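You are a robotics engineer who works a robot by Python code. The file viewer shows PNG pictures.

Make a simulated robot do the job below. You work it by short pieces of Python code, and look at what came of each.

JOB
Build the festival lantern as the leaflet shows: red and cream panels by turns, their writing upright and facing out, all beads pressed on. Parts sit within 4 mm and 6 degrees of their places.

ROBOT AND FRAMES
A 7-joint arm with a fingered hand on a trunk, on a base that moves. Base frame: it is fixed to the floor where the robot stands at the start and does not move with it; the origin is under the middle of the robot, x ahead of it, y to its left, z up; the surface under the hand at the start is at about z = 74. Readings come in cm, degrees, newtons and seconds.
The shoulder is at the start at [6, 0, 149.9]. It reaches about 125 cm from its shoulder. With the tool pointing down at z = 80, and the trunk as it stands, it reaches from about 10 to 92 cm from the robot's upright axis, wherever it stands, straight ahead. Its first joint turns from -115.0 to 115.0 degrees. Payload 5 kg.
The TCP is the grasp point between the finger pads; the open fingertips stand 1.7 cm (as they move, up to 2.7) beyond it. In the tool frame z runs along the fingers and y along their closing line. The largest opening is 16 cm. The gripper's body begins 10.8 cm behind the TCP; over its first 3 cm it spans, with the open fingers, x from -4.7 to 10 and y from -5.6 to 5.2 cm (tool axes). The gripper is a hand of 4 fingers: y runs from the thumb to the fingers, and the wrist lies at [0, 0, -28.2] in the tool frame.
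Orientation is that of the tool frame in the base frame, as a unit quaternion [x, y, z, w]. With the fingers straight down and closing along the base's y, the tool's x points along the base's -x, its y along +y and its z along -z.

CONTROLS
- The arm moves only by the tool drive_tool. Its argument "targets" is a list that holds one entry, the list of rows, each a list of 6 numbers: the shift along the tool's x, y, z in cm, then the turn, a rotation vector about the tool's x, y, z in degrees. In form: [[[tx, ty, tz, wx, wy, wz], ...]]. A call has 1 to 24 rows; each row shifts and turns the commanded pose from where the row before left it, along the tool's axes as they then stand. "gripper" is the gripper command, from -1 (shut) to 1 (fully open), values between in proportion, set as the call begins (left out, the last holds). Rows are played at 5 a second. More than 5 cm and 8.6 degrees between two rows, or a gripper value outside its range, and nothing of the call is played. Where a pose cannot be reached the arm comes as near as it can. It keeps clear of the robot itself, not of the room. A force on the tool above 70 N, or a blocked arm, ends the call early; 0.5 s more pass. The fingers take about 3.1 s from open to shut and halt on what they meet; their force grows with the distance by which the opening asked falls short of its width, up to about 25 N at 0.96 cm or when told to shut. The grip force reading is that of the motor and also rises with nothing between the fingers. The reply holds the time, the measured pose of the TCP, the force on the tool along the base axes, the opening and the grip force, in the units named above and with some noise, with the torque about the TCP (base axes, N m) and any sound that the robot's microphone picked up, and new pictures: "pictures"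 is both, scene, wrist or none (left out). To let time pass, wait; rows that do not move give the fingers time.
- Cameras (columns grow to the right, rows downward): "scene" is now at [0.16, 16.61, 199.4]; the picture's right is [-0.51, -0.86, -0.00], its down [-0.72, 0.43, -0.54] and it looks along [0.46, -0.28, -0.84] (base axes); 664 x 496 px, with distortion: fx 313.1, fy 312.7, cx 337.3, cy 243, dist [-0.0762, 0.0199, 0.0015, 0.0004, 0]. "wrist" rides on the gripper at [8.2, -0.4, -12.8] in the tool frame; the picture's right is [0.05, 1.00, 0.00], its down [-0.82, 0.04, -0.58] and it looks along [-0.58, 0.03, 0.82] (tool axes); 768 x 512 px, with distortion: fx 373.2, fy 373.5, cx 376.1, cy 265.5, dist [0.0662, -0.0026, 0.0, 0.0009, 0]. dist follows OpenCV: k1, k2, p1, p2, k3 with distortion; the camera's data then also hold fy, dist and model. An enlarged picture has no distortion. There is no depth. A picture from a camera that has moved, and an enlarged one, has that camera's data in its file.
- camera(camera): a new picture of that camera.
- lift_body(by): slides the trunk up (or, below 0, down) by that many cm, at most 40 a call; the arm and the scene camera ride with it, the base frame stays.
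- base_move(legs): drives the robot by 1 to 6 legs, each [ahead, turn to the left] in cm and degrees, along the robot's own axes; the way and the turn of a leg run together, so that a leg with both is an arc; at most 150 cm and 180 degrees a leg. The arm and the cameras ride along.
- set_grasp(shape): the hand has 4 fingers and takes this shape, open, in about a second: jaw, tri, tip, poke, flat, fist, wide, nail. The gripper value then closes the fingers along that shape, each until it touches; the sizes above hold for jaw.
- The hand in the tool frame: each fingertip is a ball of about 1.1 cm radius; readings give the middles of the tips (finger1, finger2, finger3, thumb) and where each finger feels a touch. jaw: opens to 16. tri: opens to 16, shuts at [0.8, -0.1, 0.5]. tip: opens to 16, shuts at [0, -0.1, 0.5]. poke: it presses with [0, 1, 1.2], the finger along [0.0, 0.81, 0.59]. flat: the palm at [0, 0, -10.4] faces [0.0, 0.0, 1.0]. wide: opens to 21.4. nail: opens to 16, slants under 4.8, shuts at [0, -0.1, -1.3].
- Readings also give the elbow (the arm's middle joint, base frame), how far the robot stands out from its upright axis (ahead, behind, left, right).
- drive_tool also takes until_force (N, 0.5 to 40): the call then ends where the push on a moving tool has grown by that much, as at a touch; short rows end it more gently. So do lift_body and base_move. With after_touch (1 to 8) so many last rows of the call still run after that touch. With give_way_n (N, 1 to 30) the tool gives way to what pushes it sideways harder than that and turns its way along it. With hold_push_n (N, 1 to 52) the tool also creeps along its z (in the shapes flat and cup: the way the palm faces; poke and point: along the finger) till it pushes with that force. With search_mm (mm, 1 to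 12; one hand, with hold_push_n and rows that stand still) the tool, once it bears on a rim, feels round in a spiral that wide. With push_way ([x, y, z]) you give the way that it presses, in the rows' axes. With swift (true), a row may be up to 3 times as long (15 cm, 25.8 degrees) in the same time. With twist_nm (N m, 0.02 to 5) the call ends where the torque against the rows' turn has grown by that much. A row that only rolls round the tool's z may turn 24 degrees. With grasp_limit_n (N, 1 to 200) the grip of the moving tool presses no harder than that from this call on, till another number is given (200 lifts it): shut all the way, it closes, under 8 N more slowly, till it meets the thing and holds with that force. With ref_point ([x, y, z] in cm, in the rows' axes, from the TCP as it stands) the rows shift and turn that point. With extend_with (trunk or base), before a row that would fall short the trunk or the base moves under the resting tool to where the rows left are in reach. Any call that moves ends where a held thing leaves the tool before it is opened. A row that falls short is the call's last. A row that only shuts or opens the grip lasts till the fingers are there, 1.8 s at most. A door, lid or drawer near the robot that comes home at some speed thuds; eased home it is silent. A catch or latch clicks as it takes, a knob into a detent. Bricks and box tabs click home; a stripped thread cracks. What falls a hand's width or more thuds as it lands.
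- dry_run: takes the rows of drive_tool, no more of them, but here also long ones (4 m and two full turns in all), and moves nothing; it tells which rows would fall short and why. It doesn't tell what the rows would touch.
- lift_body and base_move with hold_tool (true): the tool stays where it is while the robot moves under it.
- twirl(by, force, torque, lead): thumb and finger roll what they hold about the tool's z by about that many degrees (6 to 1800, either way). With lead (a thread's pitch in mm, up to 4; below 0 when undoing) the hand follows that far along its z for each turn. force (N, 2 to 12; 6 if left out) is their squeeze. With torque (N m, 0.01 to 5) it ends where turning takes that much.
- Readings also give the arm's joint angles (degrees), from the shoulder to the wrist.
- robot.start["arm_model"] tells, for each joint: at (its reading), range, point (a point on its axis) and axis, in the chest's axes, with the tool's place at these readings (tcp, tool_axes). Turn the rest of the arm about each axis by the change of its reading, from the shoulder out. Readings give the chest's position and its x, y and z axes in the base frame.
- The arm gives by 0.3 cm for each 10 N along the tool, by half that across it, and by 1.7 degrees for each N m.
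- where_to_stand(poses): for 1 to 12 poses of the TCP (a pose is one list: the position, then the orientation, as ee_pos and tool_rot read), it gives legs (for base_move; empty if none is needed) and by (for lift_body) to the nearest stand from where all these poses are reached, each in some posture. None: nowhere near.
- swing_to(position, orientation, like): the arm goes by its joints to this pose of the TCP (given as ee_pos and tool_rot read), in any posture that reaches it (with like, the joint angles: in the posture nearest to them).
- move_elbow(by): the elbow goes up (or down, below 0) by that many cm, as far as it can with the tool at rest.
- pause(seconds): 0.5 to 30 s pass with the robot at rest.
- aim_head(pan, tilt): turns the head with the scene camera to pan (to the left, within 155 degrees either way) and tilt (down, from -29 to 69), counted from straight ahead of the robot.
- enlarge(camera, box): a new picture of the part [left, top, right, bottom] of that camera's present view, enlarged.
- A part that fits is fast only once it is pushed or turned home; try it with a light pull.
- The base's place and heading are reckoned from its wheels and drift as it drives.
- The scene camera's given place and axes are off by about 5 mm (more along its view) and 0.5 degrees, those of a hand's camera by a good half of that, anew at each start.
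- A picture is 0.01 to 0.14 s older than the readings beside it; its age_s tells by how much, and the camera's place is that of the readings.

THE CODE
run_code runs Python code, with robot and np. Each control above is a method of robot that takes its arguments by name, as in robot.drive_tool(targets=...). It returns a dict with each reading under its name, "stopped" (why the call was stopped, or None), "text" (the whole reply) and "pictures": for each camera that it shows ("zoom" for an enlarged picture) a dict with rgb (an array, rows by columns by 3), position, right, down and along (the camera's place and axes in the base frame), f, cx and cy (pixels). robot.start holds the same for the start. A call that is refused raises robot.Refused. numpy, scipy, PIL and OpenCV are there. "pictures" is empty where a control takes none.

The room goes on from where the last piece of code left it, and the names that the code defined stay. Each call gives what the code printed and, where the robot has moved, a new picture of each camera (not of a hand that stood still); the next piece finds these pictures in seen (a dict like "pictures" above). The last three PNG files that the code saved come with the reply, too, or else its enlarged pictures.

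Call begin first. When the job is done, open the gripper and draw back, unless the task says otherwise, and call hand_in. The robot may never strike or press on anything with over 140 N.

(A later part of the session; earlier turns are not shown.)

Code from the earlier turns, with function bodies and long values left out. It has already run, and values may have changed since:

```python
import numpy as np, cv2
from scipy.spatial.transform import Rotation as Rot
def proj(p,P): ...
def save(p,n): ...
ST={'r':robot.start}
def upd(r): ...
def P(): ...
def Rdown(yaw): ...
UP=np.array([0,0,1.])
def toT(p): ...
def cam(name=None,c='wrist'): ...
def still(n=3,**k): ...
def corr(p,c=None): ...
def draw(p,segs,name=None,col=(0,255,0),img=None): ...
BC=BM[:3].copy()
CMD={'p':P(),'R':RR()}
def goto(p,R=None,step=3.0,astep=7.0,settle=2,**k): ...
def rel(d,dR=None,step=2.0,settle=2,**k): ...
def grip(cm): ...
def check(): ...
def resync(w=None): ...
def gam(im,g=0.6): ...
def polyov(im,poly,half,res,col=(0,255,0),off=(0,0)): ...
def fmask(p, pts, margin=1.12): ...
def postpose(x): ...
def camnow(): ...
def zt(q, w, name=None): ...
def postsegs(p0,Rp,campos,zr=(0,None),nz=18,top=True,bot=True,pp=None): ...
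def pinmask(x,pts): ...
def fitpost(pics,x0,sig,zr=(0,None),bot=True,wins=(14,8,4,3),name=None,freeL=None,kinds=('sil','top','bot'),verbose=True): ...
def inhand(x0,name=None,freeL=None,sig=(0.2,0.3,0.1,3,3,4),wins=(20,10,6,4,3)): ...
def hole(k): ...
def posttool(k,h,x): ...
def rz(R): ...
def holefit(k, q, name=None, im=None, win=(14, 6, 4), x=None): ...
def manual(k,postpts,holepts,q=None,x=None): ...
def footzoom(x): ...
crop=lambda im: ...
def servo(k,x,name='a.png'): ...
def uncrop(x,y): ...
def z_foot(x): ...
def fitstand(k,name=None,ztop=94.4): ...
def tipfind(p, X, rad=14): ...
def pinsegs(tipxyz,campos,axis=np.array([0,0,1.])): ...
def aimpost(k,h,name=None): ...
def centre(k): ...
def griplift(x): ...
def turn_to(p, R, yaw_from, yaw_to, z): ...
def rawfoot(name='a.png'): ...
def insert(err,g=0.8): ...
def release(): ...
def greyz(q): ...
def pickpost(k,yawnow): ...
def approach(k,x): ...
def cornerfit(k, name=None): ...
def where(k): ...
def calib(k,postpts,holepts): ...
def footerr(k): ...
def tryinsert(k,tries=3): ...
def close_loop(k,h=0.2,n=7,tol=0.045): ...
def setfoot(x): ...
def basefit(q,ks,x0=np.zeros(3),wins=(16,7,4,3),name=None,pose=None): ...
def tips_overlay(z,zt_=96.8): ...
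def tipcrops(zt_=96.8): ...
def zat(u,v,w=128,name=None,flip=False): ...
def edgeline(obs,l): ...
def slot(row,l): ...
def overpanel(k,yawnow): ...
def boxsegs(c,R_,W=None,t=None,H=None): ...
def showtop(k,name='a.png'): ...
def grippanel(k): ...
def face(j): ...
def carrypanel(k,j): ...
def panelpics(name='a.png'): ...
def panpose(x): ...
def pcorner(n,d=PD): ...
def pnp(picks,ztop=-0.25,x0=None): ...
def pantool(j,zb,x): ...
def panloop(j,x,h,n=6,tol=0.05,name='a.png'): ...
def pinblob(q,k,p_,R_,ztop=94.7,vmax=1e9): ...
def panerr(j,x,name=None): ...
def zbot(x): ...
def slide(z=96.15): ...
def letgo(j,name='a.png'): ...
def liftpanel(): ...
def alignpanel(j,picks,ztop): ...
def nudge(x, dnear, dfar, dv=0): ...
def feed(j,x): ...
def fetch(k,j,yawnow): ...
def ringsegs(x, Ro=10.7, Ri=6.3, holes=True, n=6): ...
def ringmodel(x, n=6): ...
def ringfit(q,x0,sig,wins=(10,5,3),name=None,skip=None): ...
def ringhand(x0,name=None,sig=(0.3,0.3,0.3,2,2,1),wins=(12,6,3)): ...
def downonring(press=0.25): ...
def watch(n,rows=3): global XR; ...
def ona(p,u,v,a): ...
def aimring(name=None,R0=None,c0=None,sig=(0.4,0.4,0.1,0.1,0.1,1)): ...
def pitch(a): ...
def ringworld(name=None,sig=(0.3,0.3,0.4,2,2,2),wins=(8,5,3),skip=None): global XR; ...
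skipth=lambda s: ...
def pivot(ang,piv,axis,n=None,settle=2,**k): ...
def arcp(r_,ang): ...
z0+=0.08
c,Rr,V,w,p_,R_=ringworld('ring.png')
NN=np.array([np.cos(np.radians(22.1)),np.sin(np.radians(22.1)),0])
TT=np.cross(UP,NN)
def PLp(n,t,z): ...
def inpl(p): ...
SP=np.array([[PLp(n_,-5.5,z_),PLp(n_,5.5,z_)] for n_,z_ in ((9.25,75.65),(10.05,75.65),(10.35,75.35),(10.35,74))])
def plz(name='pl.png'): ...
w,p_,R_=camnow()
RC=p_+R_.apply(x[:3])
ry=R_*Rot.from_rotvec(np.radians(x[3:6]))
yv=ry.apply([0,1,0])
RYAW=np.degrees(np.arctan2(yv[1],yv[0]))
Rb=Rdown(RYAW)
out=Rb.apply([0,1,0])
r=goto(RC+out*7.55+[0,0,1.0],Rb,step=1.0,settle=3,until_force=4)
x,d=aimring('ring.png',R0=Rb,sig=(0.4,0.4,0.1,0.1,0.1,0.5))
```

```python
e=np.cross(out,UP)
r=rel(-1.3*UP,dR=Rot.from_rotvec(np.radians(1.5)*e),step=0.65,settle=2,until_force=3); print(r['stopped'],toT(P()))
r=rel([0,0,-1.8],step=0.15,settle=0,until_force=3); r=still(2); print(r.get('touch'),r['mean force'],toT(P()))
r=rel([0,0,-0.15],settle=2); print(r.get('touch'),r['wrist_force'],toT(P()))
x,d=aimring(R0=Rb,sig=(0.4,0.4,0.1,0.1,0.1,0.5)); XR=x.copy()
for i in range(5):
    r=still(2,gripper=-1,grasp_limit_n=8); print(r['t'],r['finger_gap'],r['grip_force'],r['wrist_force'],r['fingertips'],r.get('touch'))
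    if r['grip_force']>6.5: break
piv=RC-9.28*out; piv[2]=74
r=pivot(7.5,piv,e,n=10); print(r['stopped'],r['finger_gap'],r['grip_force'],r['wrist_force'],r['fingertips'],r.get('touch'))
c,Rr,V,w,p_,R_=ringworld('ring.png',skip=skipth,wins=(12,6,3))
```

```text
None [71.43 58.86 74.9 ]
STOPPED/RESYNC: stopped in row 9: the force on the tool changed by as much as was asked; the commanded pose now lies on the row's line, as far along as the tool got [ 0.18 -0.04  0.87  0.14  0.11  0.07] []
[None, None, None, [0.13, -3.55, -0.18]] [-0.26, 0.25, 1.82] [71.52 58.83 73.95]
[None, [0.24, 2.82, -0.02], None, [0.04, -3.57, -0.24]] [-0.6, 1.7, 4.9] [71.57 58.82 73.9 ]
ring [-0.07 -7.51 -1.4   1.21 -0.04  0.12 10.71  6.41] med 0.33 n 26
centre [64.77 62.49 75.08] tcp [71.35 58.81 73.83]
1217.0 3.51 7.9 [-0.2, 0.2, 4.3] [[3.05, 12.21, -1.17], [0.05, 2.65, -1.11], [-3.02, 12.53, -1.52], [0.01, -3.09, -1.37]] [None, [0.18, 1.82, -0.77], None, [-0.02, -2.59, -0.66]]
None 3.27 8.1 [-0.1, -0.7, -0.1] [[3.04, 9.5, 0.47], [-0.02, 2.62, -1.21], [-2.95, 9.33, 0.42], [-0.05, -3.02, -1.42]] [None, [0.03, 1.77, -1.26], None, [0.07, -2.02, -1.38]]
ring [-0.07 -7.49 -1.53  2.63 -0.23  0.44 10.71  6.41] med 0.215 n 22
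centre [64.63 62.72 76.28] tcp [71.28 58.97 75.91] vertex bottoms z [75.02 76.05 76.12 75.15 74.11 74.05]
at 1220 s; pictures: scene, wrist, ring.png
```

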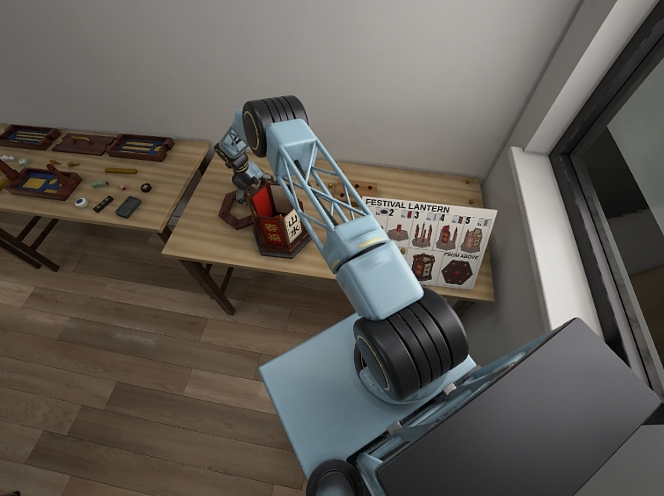

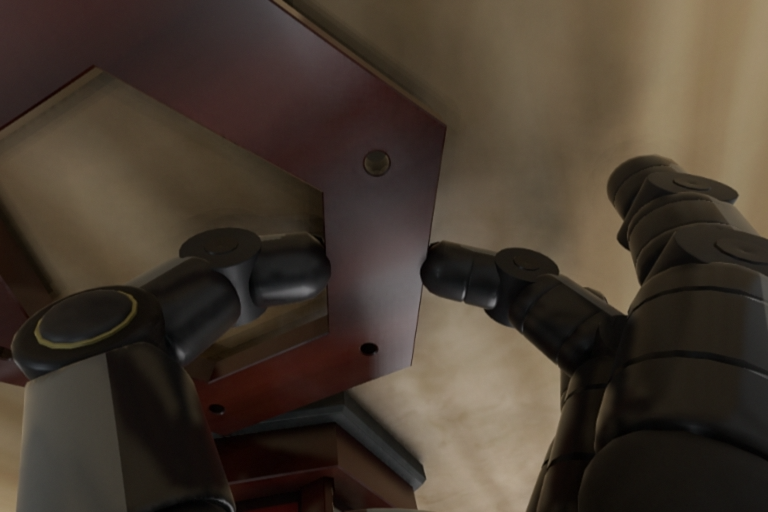

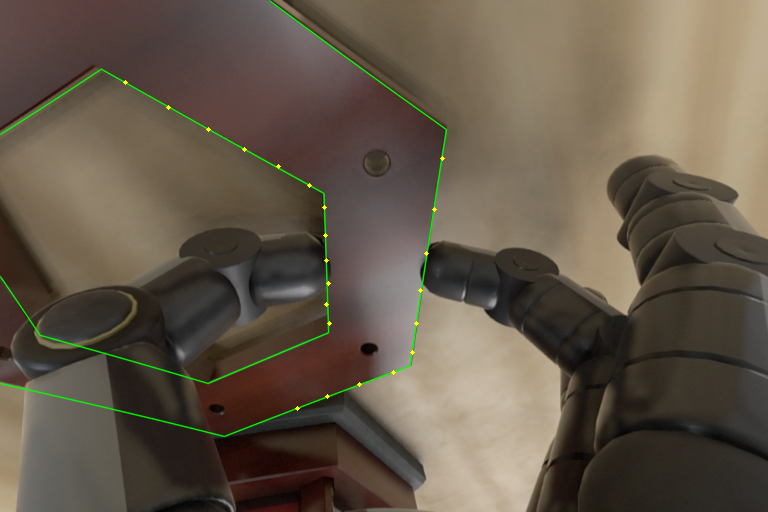

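```python
piv=0.5*(V[4]+V[5]); piv[2]=74
r=pivot(6.4,piv,e,n=8); print(r['stopped'],r['finger_gap'],r['grip_force'],r['wrist_force'],r['fingertips'],r.get('touch'))
c,Rr,V,w,p_,R_=ringworld('ring.png',skip=skipth,wins=(12,6,3)); print([inpl(v) for v in V])
plz()
```

```text
None 3.26 7.7 [0.3, 0.1, -0.1] [[2.99, 9.45, 0.42], [-0.02, 2.62, -1.21], [-2.95, 9.33, 0.42], [-0.05, -3.02, -1.42]] [None, [0.03, 1.8, -1.23], None, [0.01, -1.99, -1.41]]
ring [ 0.08 -7.5  -1.68  2.4   0.26 -0.02 10.71  6.41] med 0.195 n 22
centre [64.39 62.84 77.33] tcp [71.   58.93 77.69] vertex bottoms z [76.16 78.23 78.23 76.17 74.1  74.1 ]
[array([32.19,  0.27, 76.16]), array([26.71, -8.7 , 78.23]), array([16.  , -8.56, 78.23]), array([10.77,  0.55, 76.17]), array([16.24,  9.52, 74.1 ]), array([26.95,  9.39, 74.1 ])]
at 1222 s; pictures: scene, wrist, ring.png, pl.png
```

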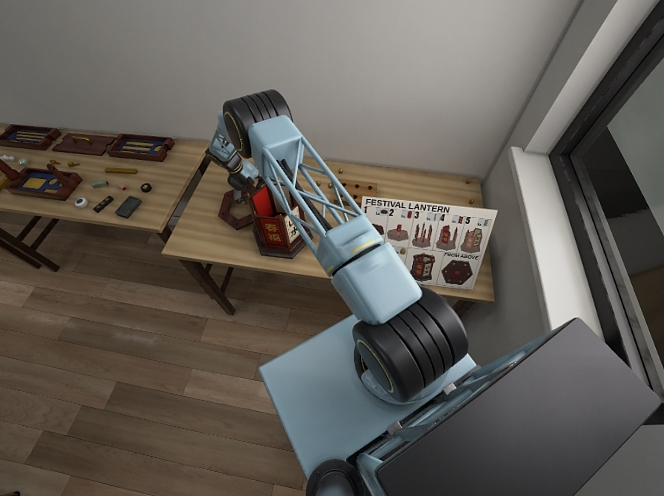

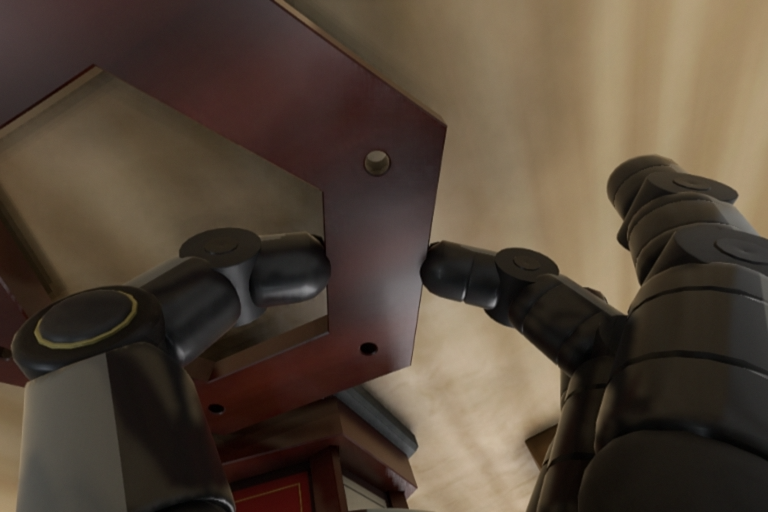

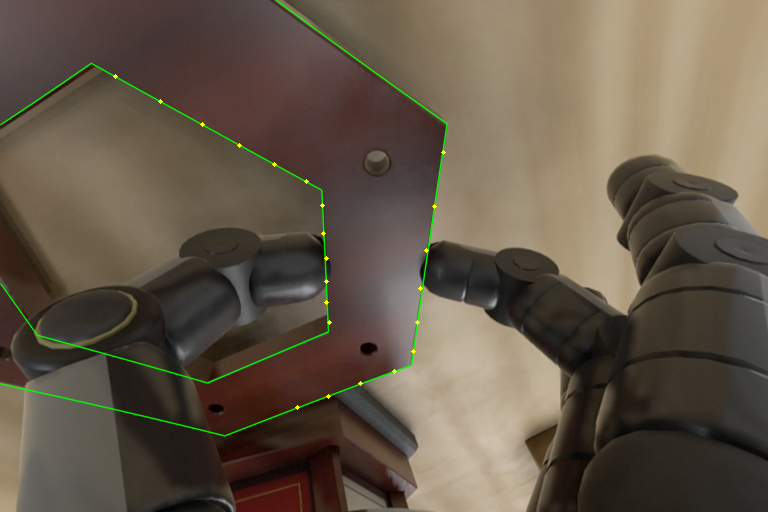

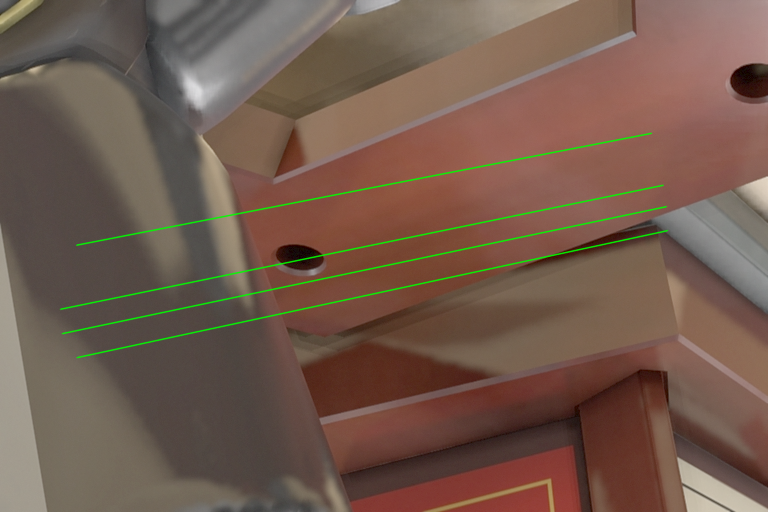

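```python
piv=0.5*(V[4]+V[5]); piv[2]=74
r=pivot(-5,piv,UP,n=12,until_force=3); print(r['stopped'],r['finger_gap'],r['grip_force'],r['wrist_force'],r.get('touch'))
c,Rr,V,w,p_,R_=ringworld('ring.png',skip=skipth,wins=(14,8,3),sig=(0.1,0.2,0.1,1,0.5,3)); print([inpl(v) for v in V])
plz()
```

```text
None 3.25 8.5 [0.5, -0.6, -0.9] [None, [0.04, 1.76, -1.23], None, [-0.04, -2.0, -1.41]]
ring [ 0.09 -7.51 -1.64  2.26  0.35  0.13 10.71  6.41] med 0.175 n 22
centre [64.12 62.16 77.48] tcp [70.39 57.73 77.87] vertex bottoms z [76.33 78.41 78.39 76.29 74.22 74.24]
[array([31.39, -0.71, 76.33]), array([25.2 , -9.19, 78.41]), array([14.54, -8.18, 78.39]), array([10.07,  1.33, 76.29]), array([16.26,  9.82, 74.22]), array([26.92,  8.8 , 74.24])]
at 1225 s; pictures: scene, wrist, ring.png, pl.png
```

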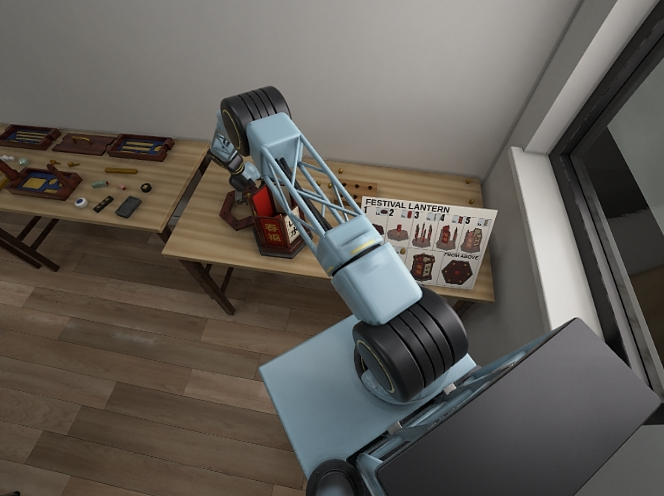

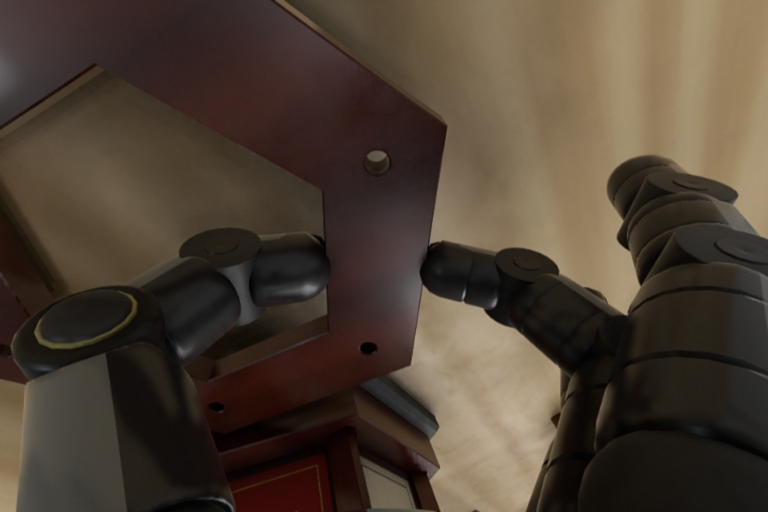

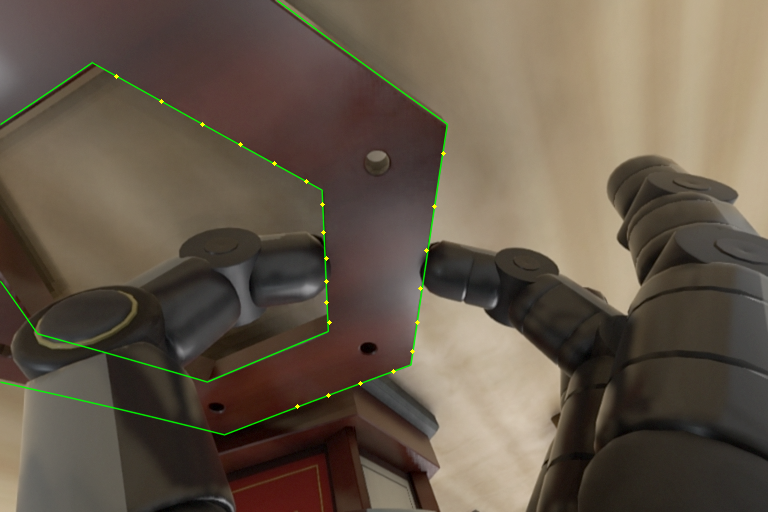

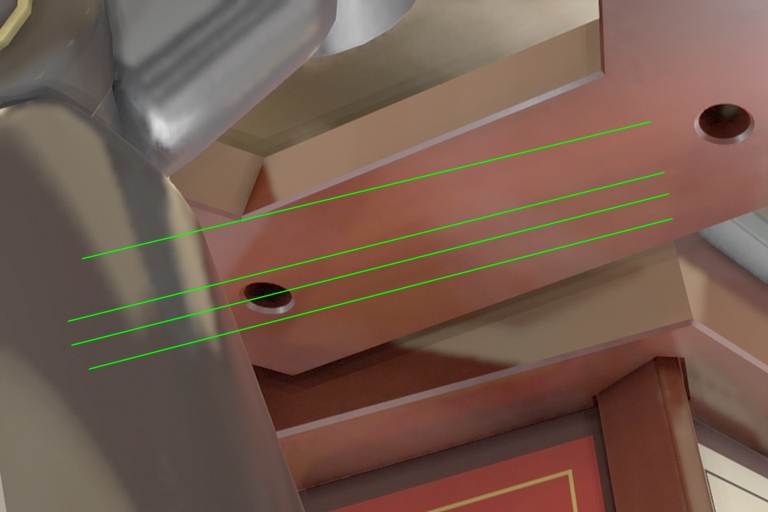

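```python
r=pivot(-3.2,piv,UP,n=8,until_force=3); print(r['stopped'],r['finger_gap'],r['grip_force'],r['wrist_force'],r.get('touch'))
c,Rr,V,w,p_,R_=ringworld(None,skip=skipth,wins=(14,8,3),sig=(0.1,0.2,0.1,1,0.5,3)); print([inpl(v) for v in V])
ax=V[5]-V[4]; ax[2]=0; ax/=np.linalg.norm(ax); ax*=np.sign(ax@e)
piv=0.5*(V[4]+V[5]); piv[2]=74
r=pivot(-2.9,piv,ax,n=6,until_force=3); print(r['stopped'],r['finger_gap'],r['grip_force'],r['wrist_force'],r.get('touch'))
c,Rr,V,w,p_,R_=ringworld('ring.png',skip=skipth,wins=(14,8,3),sig=(0.1,0.2,0.1,1,2,3)); print([inpl(v) for v in V])
plz()
```

```text
None 3.25 8.3 [0.9, -1.2, -1.8] [None, [-0.03, 1.86, -1.23], None, [0.02, -2.08, -1.31]]
ring [ 0.1  -7.5  -1.6   1.95  0.42  0.12 10.71  6.41] med 0.16 n 22
centre [63.79 61.93 77.5 ] tcp [69.76 57.13 77.91] vertex bottoms z [76.35 78.45 78.43 76.32 74.22 74.23]
[array([30.94, -1.17, 76.35]), array([24.24, -9.27, 78.45]), array([13.66, -7.61, 78.43]), array([ 9.78,  2.15, 76.32]), array([16.47, 10.24, 74.22]), array([27.05,  8.58, 74.23])]
None 3.25 8.3 [-0.1, 0.0, -1.9] [None, [0.02, 1.85, -1.12], None, [0.03, -2.02, -1.25]]
ring [ 0.14 -7.5  -1.66  2.38 -0.54  0.48 10.71  6.41] med 0.265 n 22
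centre [63.83 62.03 77.09] tcp [69.79 57.18 77.08] vertex bottoms z [75.83 77.48 77.57 76.   74.34 74.26]
[array([31.02, -1.2 , 75.83]), array([24.25, -9.32, 77.48]), array([13.69, -7.56, 77.57]), array([ 9.9 ,  2.33, 76.  ]), array([16.67, 10.46, 74.34]), array([27.24,  8.7 , 74.26])]
at 1229 s; pictures: scene, wrist, ring.png, pl.png
```

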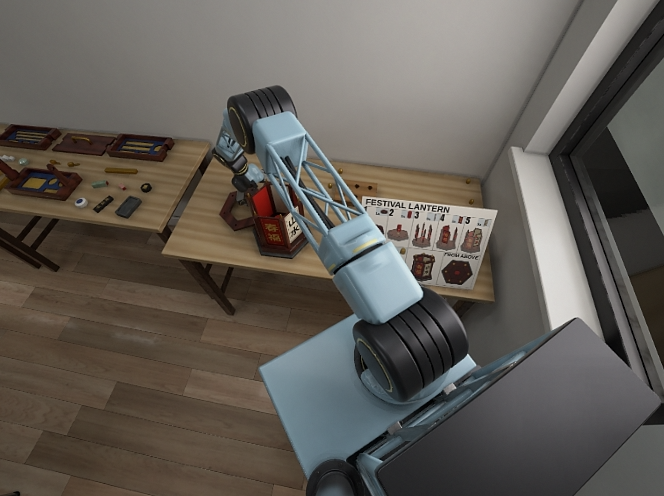

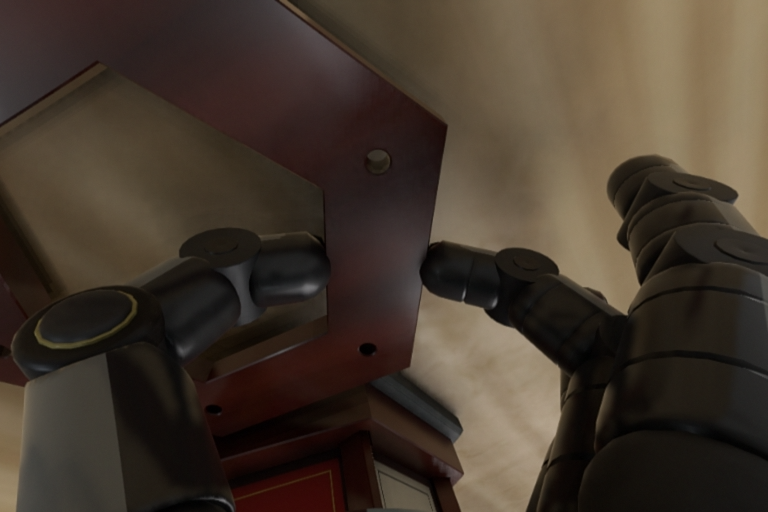

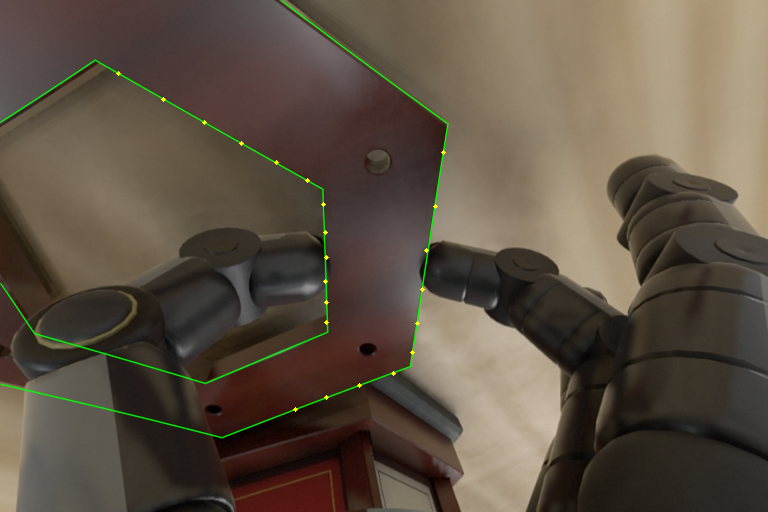

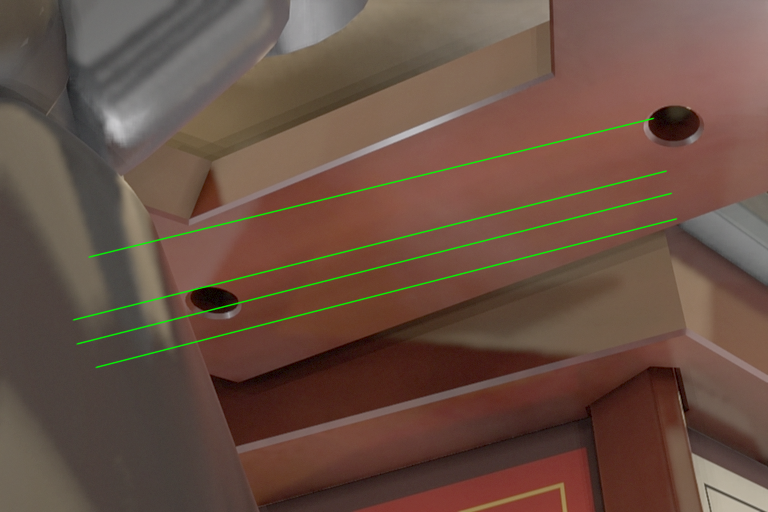

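```python
P3=V[3].copy(); P3[2]=75.65; P5=V[5].copy(); P5[2]=74
ax=(P5-P3)/np.linalg.norm(P5-P3)
mid=CMD['p']; sgn=np.sign(np.cross(ax,mid-P3)[2])
r=pivot(-sgn*8.0,P3,ax,n=14,until_force=3); print(r['stopped'],r['finger_gap'],r['grip_force'],r['wrist_force'],r.get('touch'))
c,Rr,V,w,p_,R_=ringworld(None,skip=skipth,wins=(14,8,3),sig=(0.1,0.2,0.1,2,2,3)); print([inpl(v) for v in V])
if not r['stopped']:
    r=pivot(-1.2,P3,(V[0]-V[3])/np.linalg.norm(V[0]-V[3])*np.sign(np.cross(V[0]-V[3],mid-P3)[2]),n=3,until_force=3); print(r['wrist_force'],r.get('touch'))
r=still(4,gripper=grip(4.75)); print(r['finger_gap'],r['wrist_force'],r.get('touch'))
r=rel([0,0,3.0],step=0.6,settle=2)
save(gam(cam()['rgb'],0.7),'w.png')
```

```text
None 3.25 8.5 [-0.7, 0.8, -1.5] [None, [-0.02, 1.75, -1.16], None, [-0.06, -2.02, -1.28]]
ring [ 0.05 -7.48 -1.63  2.91  0.03  0.36 10.71  6.41] med 0.39 n 22
centre [64.06 61.77 76.19] tcp [69.94 56.95 75.29] vertex bottoms z [74.2  75.02 75.81 75.79 74.98 74.18]
[array([30.82, -1.38, 74.2 ]), array([24.04, -9.63, 75.02]), array([13.51, -7.84, 75.81]), array([ 9.76,  2.19, 75.79]), array([16.54, 10.44, 74.98]), array([27.07,  8.65, 74.18])]
[0.2, -0.7, -1.0] [None, [0.0, 1.77, -1.21], None, [-0.1, -2.0, -1.25]]
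4.79 [0.4, 0.1, -0.9] None
at 1237 s; pictures: scene, wrist, w.png
```

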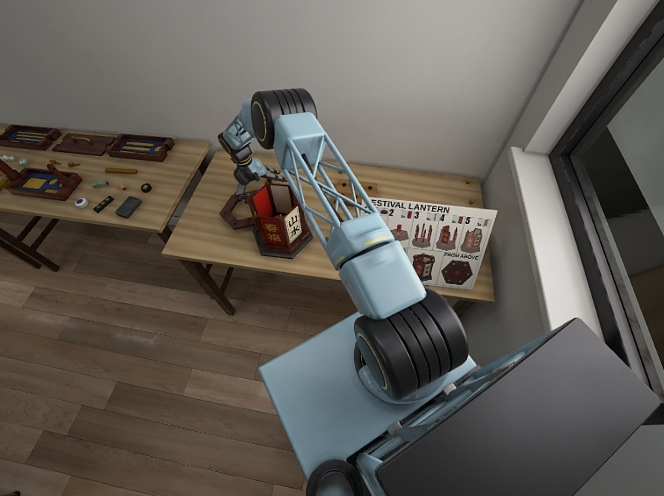

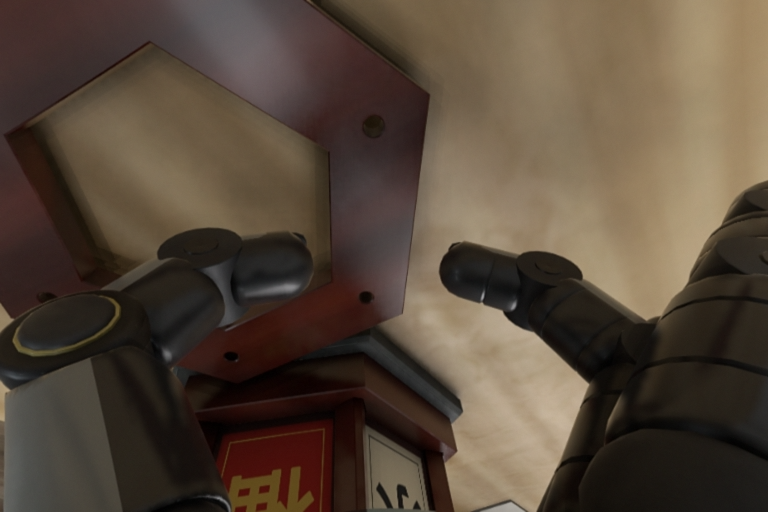

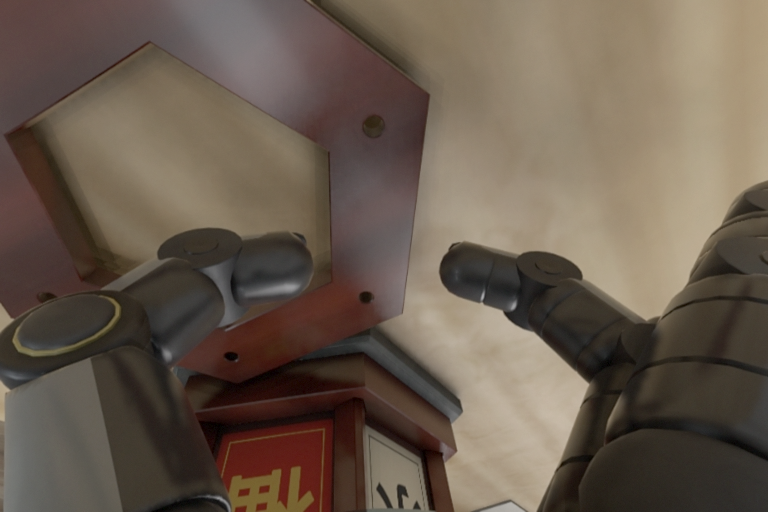

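```python
yv=Rr.apply([0,1,0]); RYAW=np.degrees(np.arctan2(yv[1],yv[0])); print(RYAW)
Rring=Rdown(RYAW)*Rot.from_euler('y',-4.4,degrees=True); print(Rring.apply([1,0,0]))
RC=PLp(20.3,0.4,76.05)
r=rel([0,0,3.0],step=1.5,settle=0)
r=upd(robot.set_grasp(shape='wide'))
r=goto(RC+Rring.apply([0,0,-4]),Rring,step=1.5,settle=3,gripper=0.9)
x,d=aimring('ring.png',R0=Rring,sig=(0.4,0.4,0.3,2,2,2)); XR=x.copy()
c,Rr,V,w,p_,R_=ringworld('ring.png'); print([inpl(v) for v in V])
plz()
```

```text
-77.33678726357645
[ 0.97  0.22 -0.08]
ring [-0.02  0.03  3.92 -0.35 -0.03  0.29 10.71  6.41] med 0.235 n 41
centre [64.07 61.73 76.18] tcp [64.22 62.03 80.08]
ring [-0.02  0.03  3.92 -0.35 -0.03  0.29 10.71  6.41] med 0.23 n 41
centre [64.07 61.73 76.18] tcp [64.22 62.03 80.08] vertex bottoms z [74.15 74.69 75.53 75.82 75.27 74.43]
[array([30.78, -1.43, 74.15]), array([23.92, -9.64, 74.69]), array([13.41, -7.79, 75.53]), array([ 9.74,  2.27, 75.82]), array([16.6 , 10.48, 75.27]), array([27.11,  8.63, 74.43])]
at 1241 s; pictures: scene, wrist, ring.png, pl.png
```

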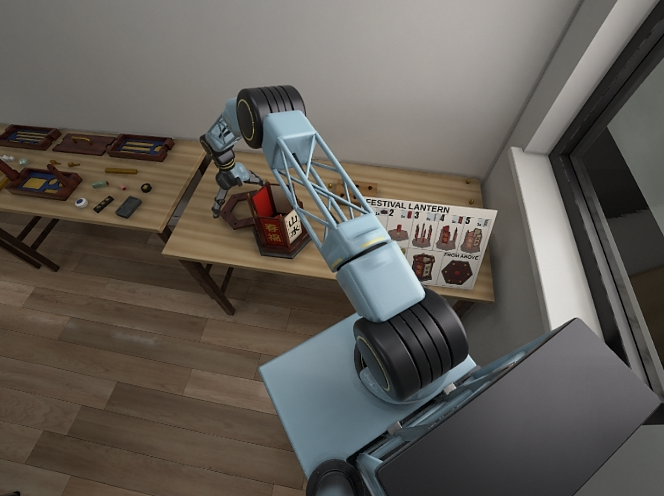

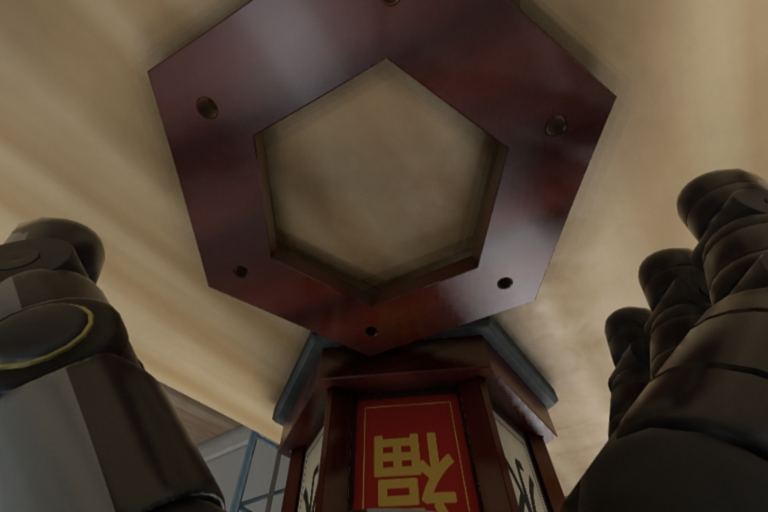

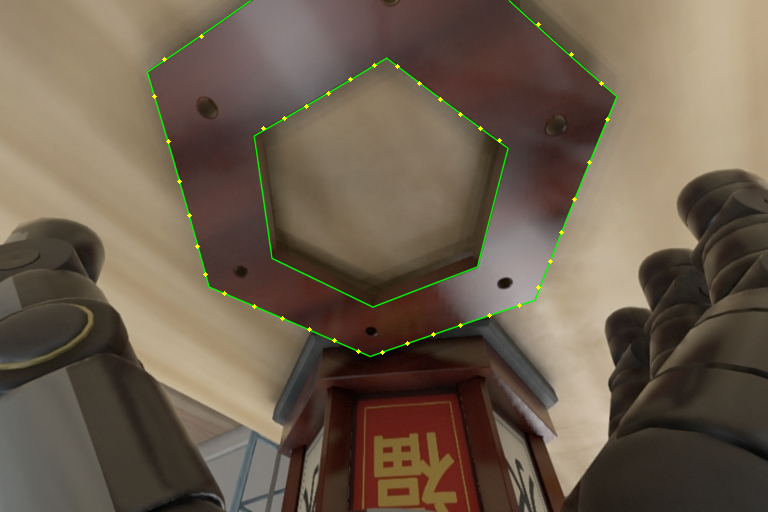

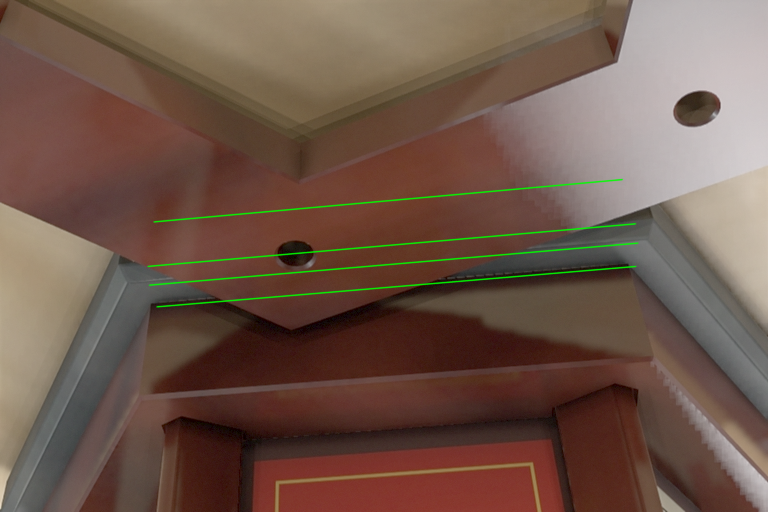

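```python
def toring(xt,step=0.6,gain=1.0,rot=True,**k):
    # move so that the ring (measured XR in tool frame) comes to xt[:3], aligned with tool axes
    Rr_=Rot.from_rotvec(np.radians(XR[3:6])*gain) if rot else Rot.identity()
    dp=(XR[:3]-Rr_.apply(xt))*gain
    return goto(CMD['p']+CMD['R'].apply(dp),CMD['R']*Rr_,step=step,settle=3,gain=0,**k)
r=still(2,gripper=0.83)
r=toring(np.array([0,-0.1,0.8]),step=0.8,until_force=3); print(r['stopped'],r['finger_gap'])
XR=ringhand(np.r_[0,-0.1,0.8,0,0,0],sig=(0.3,0.3,0.3,1,1,1))
r=toring(np.array([0,-0.1,-0.92]),step=0.3,rot=False,until_force=2.5); print(r['stopped'],r['wrist_force'],r.get('touch'),r['fingertips'])
XR=ringhand(np.r_[0,-0.1,-0.92,0,0,0],name='ring.png',sig=(0.3,0.3,0.3,1,1,1))
```

```text
None 19.64
ring [-0.11 -0.04  0.73 -0.42 -0.14  0.37 10.71  6.41] med 0.32 n 41
None [0.0, 0.1, 0.8] None [[2.92, 10.9, -0.6], [0.0, 10.78, -0.58], [-3.02, 10.95, -0.59], [-0.05, -11.02, -0.78]]
ring [ 0.08 -0.12 -0.77 -0.48 -0.2   0.34 10.71  6.41] med 0.235 n 41
at 1246 s; pictures: scene, wrist, ring.png
```

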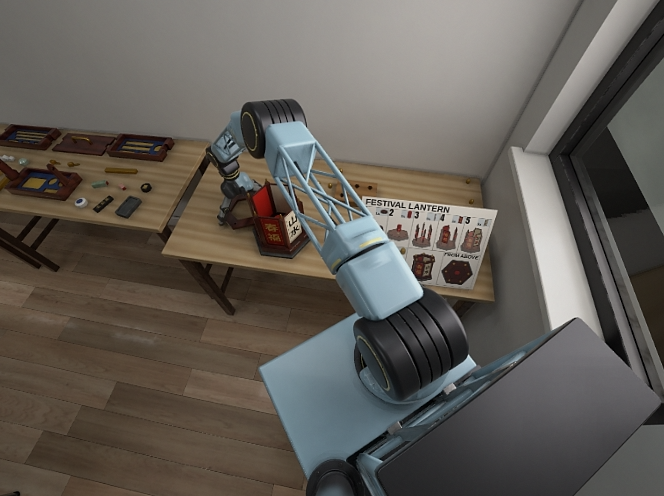

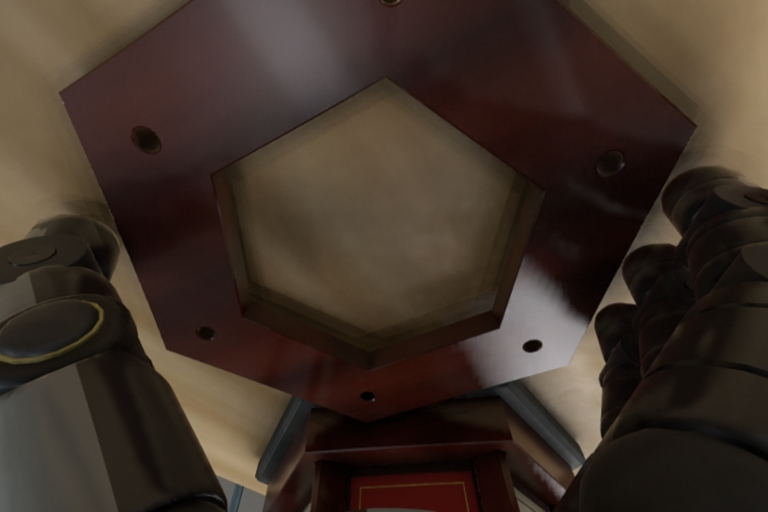

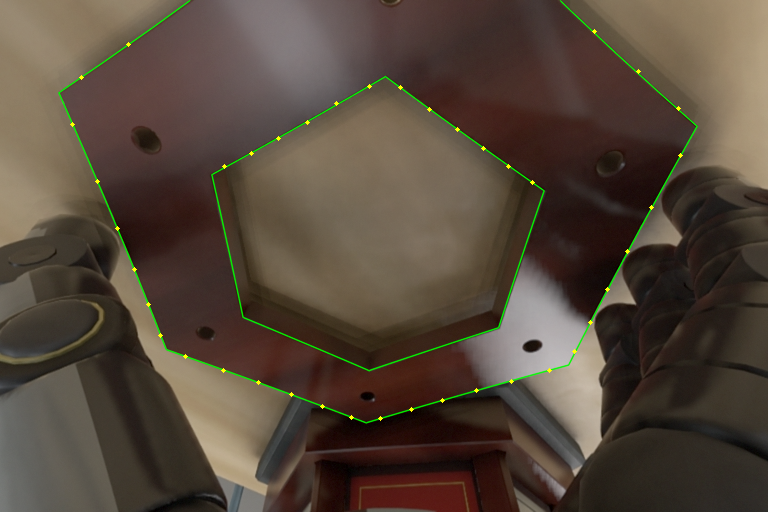

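```python
r=rel(CMD['R'].apply([0.04,0,0.22]),step=0.11,settle=2,until_force=2.5); print(r['stopped'],r['wrist_force'],r.get('touch'))
for i in range(3):
    r=still(3,gripper=0.55,grasp_limit_n=14); print(r['t'],r['finger_gap'],r['grip_force'],r['mean force'],r['fingertips'],r.get('touch'))
XR=ringhand(XR,name='ring.png',sig=(0.3,0.3,0.3,1,1,1))
```

```text
None [-0.5, 0.5, -0.7] None
1248.2 18.67 14.0 [-0.32, 0.24, 2.47] [[2.99, 10.27, -0.18], [0.0, 10.43, -0.14], [-2.95, 10.46, -0.11], [0.04, -10.56, -0.32]] [[3.0, 9.34, -0.93], [0.02, 9.25, -0.9], [-2.99, 9.34, -0.96], [0.06, -9.52, -0.67]]
1248.9 18.67 13.9 [-0.76, 0.4, 3.92] [[2.99, 10.27, -0.18], [-0.03, 10.26, -0.22], [-2.98, 10.44, -0.08], [0.04, -10.56, -0.32]] [[2.98, 9.31, -0.9], [0.02, 9.3, -0.94], [-3.01, 9.25, -0.91], [0.05, -9.5, -0.7]]
1249.6 18.67 13.7 [-0.34, 0.32, 3.36] [[2.99, 10.27, -0.18], [-0.03, 10.26, -0.22], [-2.98, 10.44, -0.08], [0.04, -10.56, -0.32]] [[3.03, 9.32, -0.97], [0.0, 9.36, -0.94], [-3.03, 9.25, -0.9], [0.04, -9.48, -0.78]]
ring [ 0.01 -0.1  -0.83 -0.44 -0.13  0.43 10.71  6.4 ] med 0.28 n 40
at 1250 s; pictures: scene, wrist, ring.png
```

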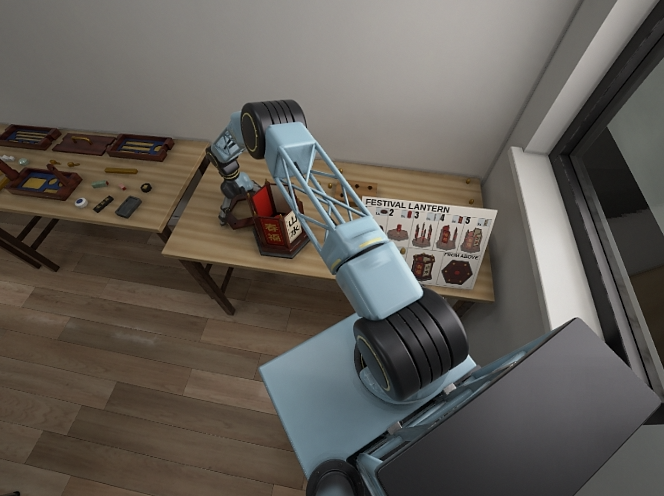

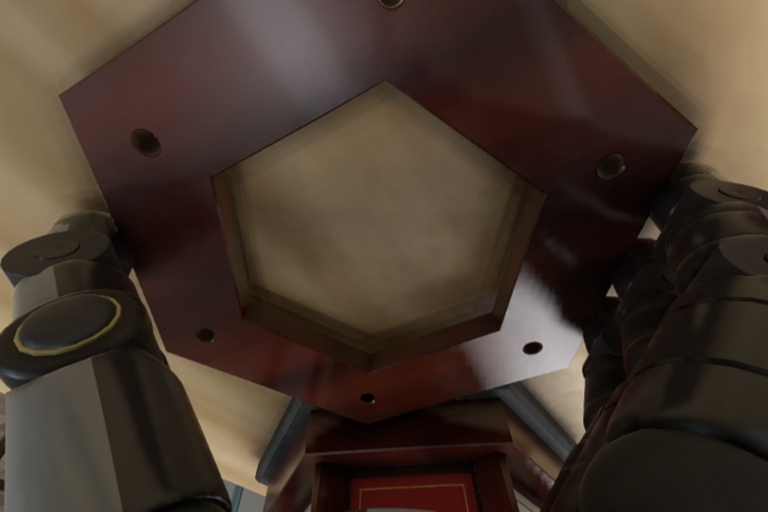

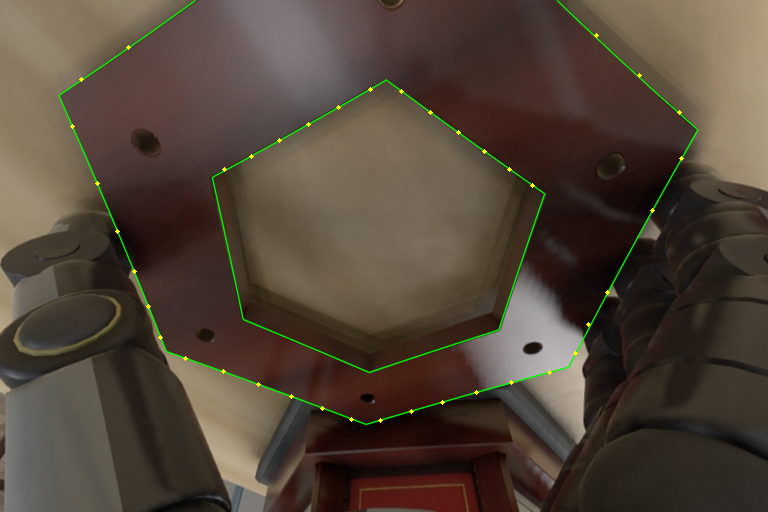

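```python
r=rel([0,0,0.7],step=0.14,settle=1); print(r['stopped'],r['finger_gap'],r['grip_force'],r['wrist_force'],r.get('touch'))
XR=ringhand(XR,sig=(0.3,0.3,0.5,3,3,1))
watch(8,rows=6)
XR=ringhand(XR,name='ring.png',sig=(0.3,0.3,0.3,1,1,1)); print(ST['r'].get('touch'))
```

```text
None 18.62 14.1 [2.0, -2.5, 4.0] [[3.05, 9.25, -0.86], [-0.01, 9.2, -0.74], [-3.03, 9.14, -0.82], [0.05, -9.63, 0.31]]
ring [ 0.2  -0.28 -0.65 -1.16  0.62  1.28 10.71  6.41] med 0.785 n 34
1252.5 18.27 4.5 4.46 [0.0, 10.17, -0.08] [-0.02, -10.51, -0.35] ring [ 0.14 -0.32 -0.21 -3.39 -0.13  0.62 10.71  6.41] med 0.17 n 38
1253.8 18.28 5.4 3.13 [-0.06, 10.06, -0.07] [-0.02, -10.51, -0.35] ring [ 0.14 -0.34 -0.19 -3.42 -0.17  0.66 10.71  6.41] med 0.225 n 41
1255.1 18.28 4.8 3.29 [-0.06, 10.06, -0.07] [-0.02, -10.51, -0.35] ring [ 0.14 -0.34 -0.2  -3.44 -0.16  0.63 10.71  6.41] med 0.21 n 41
1256.4 18.28 4.9 2.98 [-0.06, 10.06, -0.07] [-0.02, -10.51, -0.35] ring [ 0.14 -0.34 -0.19 -3.41 -0.17  0.66 10.71  6.41] med 0.235 n 41
1257.7 18.28 4.7 3.05 [-0.06, 10.06, -0.07] [-0.02, -10.51, -0.35] ring [ 0.14 -0.34 -0.19 -3.41 -0.17  0.66 10.71  6.41] med 0.245 n 41
1259.0 18.28 4.7 3.19 [-0.06, 10.06, -0.07] [-0.02, -10.51, -0.35] ring [ 0.14 -0.34 -0.19 -3.41 -0.17  0.66 10.71  6.41] med 0.23 n 41
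1260.3 18.16 4.9 3.2 [-0.06, 10.06, -0.07] [-0.02, -10.51, -0.35] ring [ 0.14 -0.34 -0.17 -3.25 -0.29  0.66 10.71  6.41] med 0.255 n 41
1261.6 18.16 5.2 3.31 [-0.06, 10.06, -0.07] [-0.02, -10.51, -0.35] ring [ 0.14 -0.34 -0.17 -3.26 -0.3   0.66 10.71  6.41] med 0.25 n 41
ring [ 0.14 -0.34 -0.17 -3.26 -0.3   0.66 10.71  6.41] med 0.26 n 41
[[3.05, 9.04, -0.6], [-0.03, 9.11, -0.63], [-2.99, 9.15, -0.57], [0.03, -9.63, 0.38]]
at 1262 s; pictures: scene, wrist, ring.png
```

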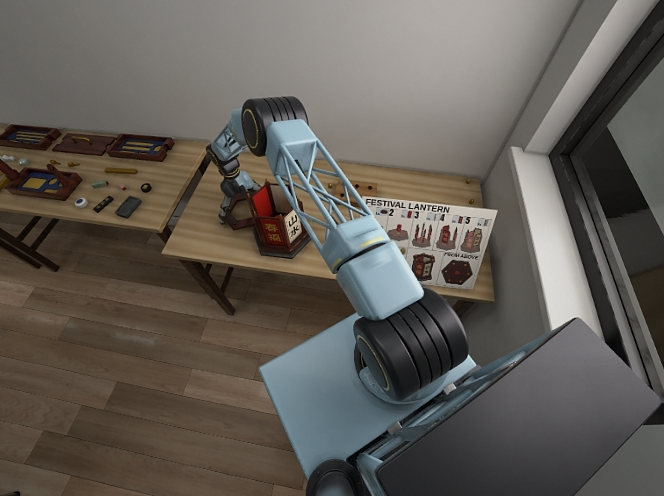

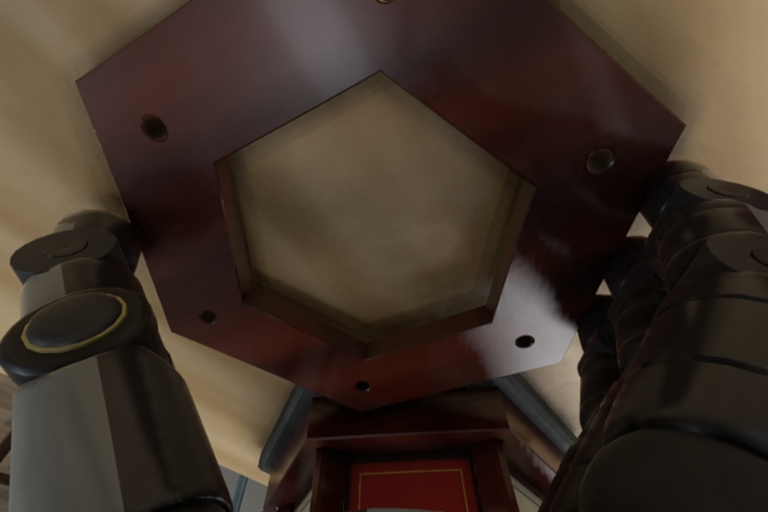

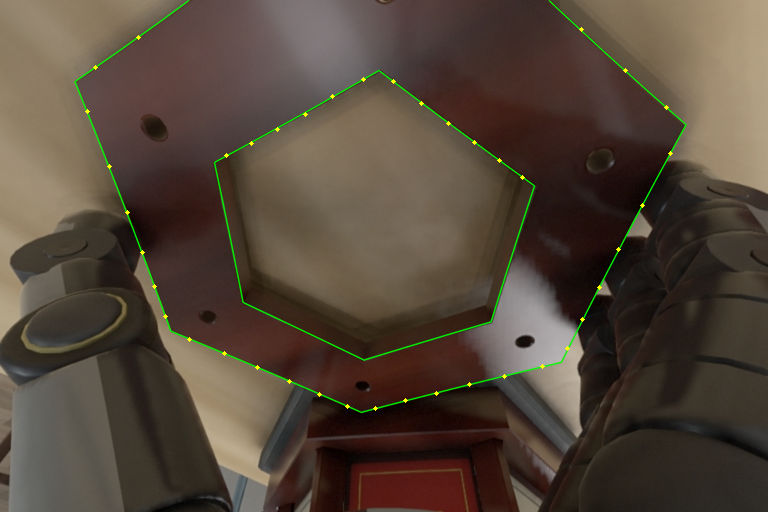

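```python
r=still(4,gripper=0.85,grasp_limit_n=200); print(r['finger_gap'],r['wrist_force'])
r=rel([0,0,3.0],step=0.75,settle=3)
XR=np.r_[0,-0.2,2.8,-1,0,0.5,10.71,6.41]
c,Rr,V,w,p_,R_=ringworld(None,wins=(20,10,5),sig=(0.4,0.4,0.4,3,3,2))
c,Rr,V,w,p_,R_=ringworld('ring.png'); print([inpl(v) for v in V])
plz()
```

```text
19.83 [-0.1, -1.0, 0.2]
ring [ 0.32 -0.43  2.65 -0.72 -0.26  0.68 10.71  6.41] med 0.2 n 40
centre [63.79 61.76 76.12] tcp [64.03 61.42 78.79] vertex bottoms z [74.05 74.7  75.57 75.8  75.15 74.28]
ring [ 0.32 -0.43  2.65 -0.72 -0.27  0.68 10.71  6.41] med 0.195 n 40
centre [63.79 61.76 76.12] tcp [64.03 61.42 78.79] vertex bottoms z [74.05 74.69 75.57 75.8  75.15 74.28]
[array([30.64, -1.25, 74.05]), array([23.74, -9.41, 74.69]), array([13.24, -7.49, 75.57]), array([ 9.64,  2.59, 75.8 ]), array([16.54, 10.75, 75.15]), array([27.04,  8.83, 74.28])]
at 1265 s; pictures: scene, wrist, ring.png, pl.png
```

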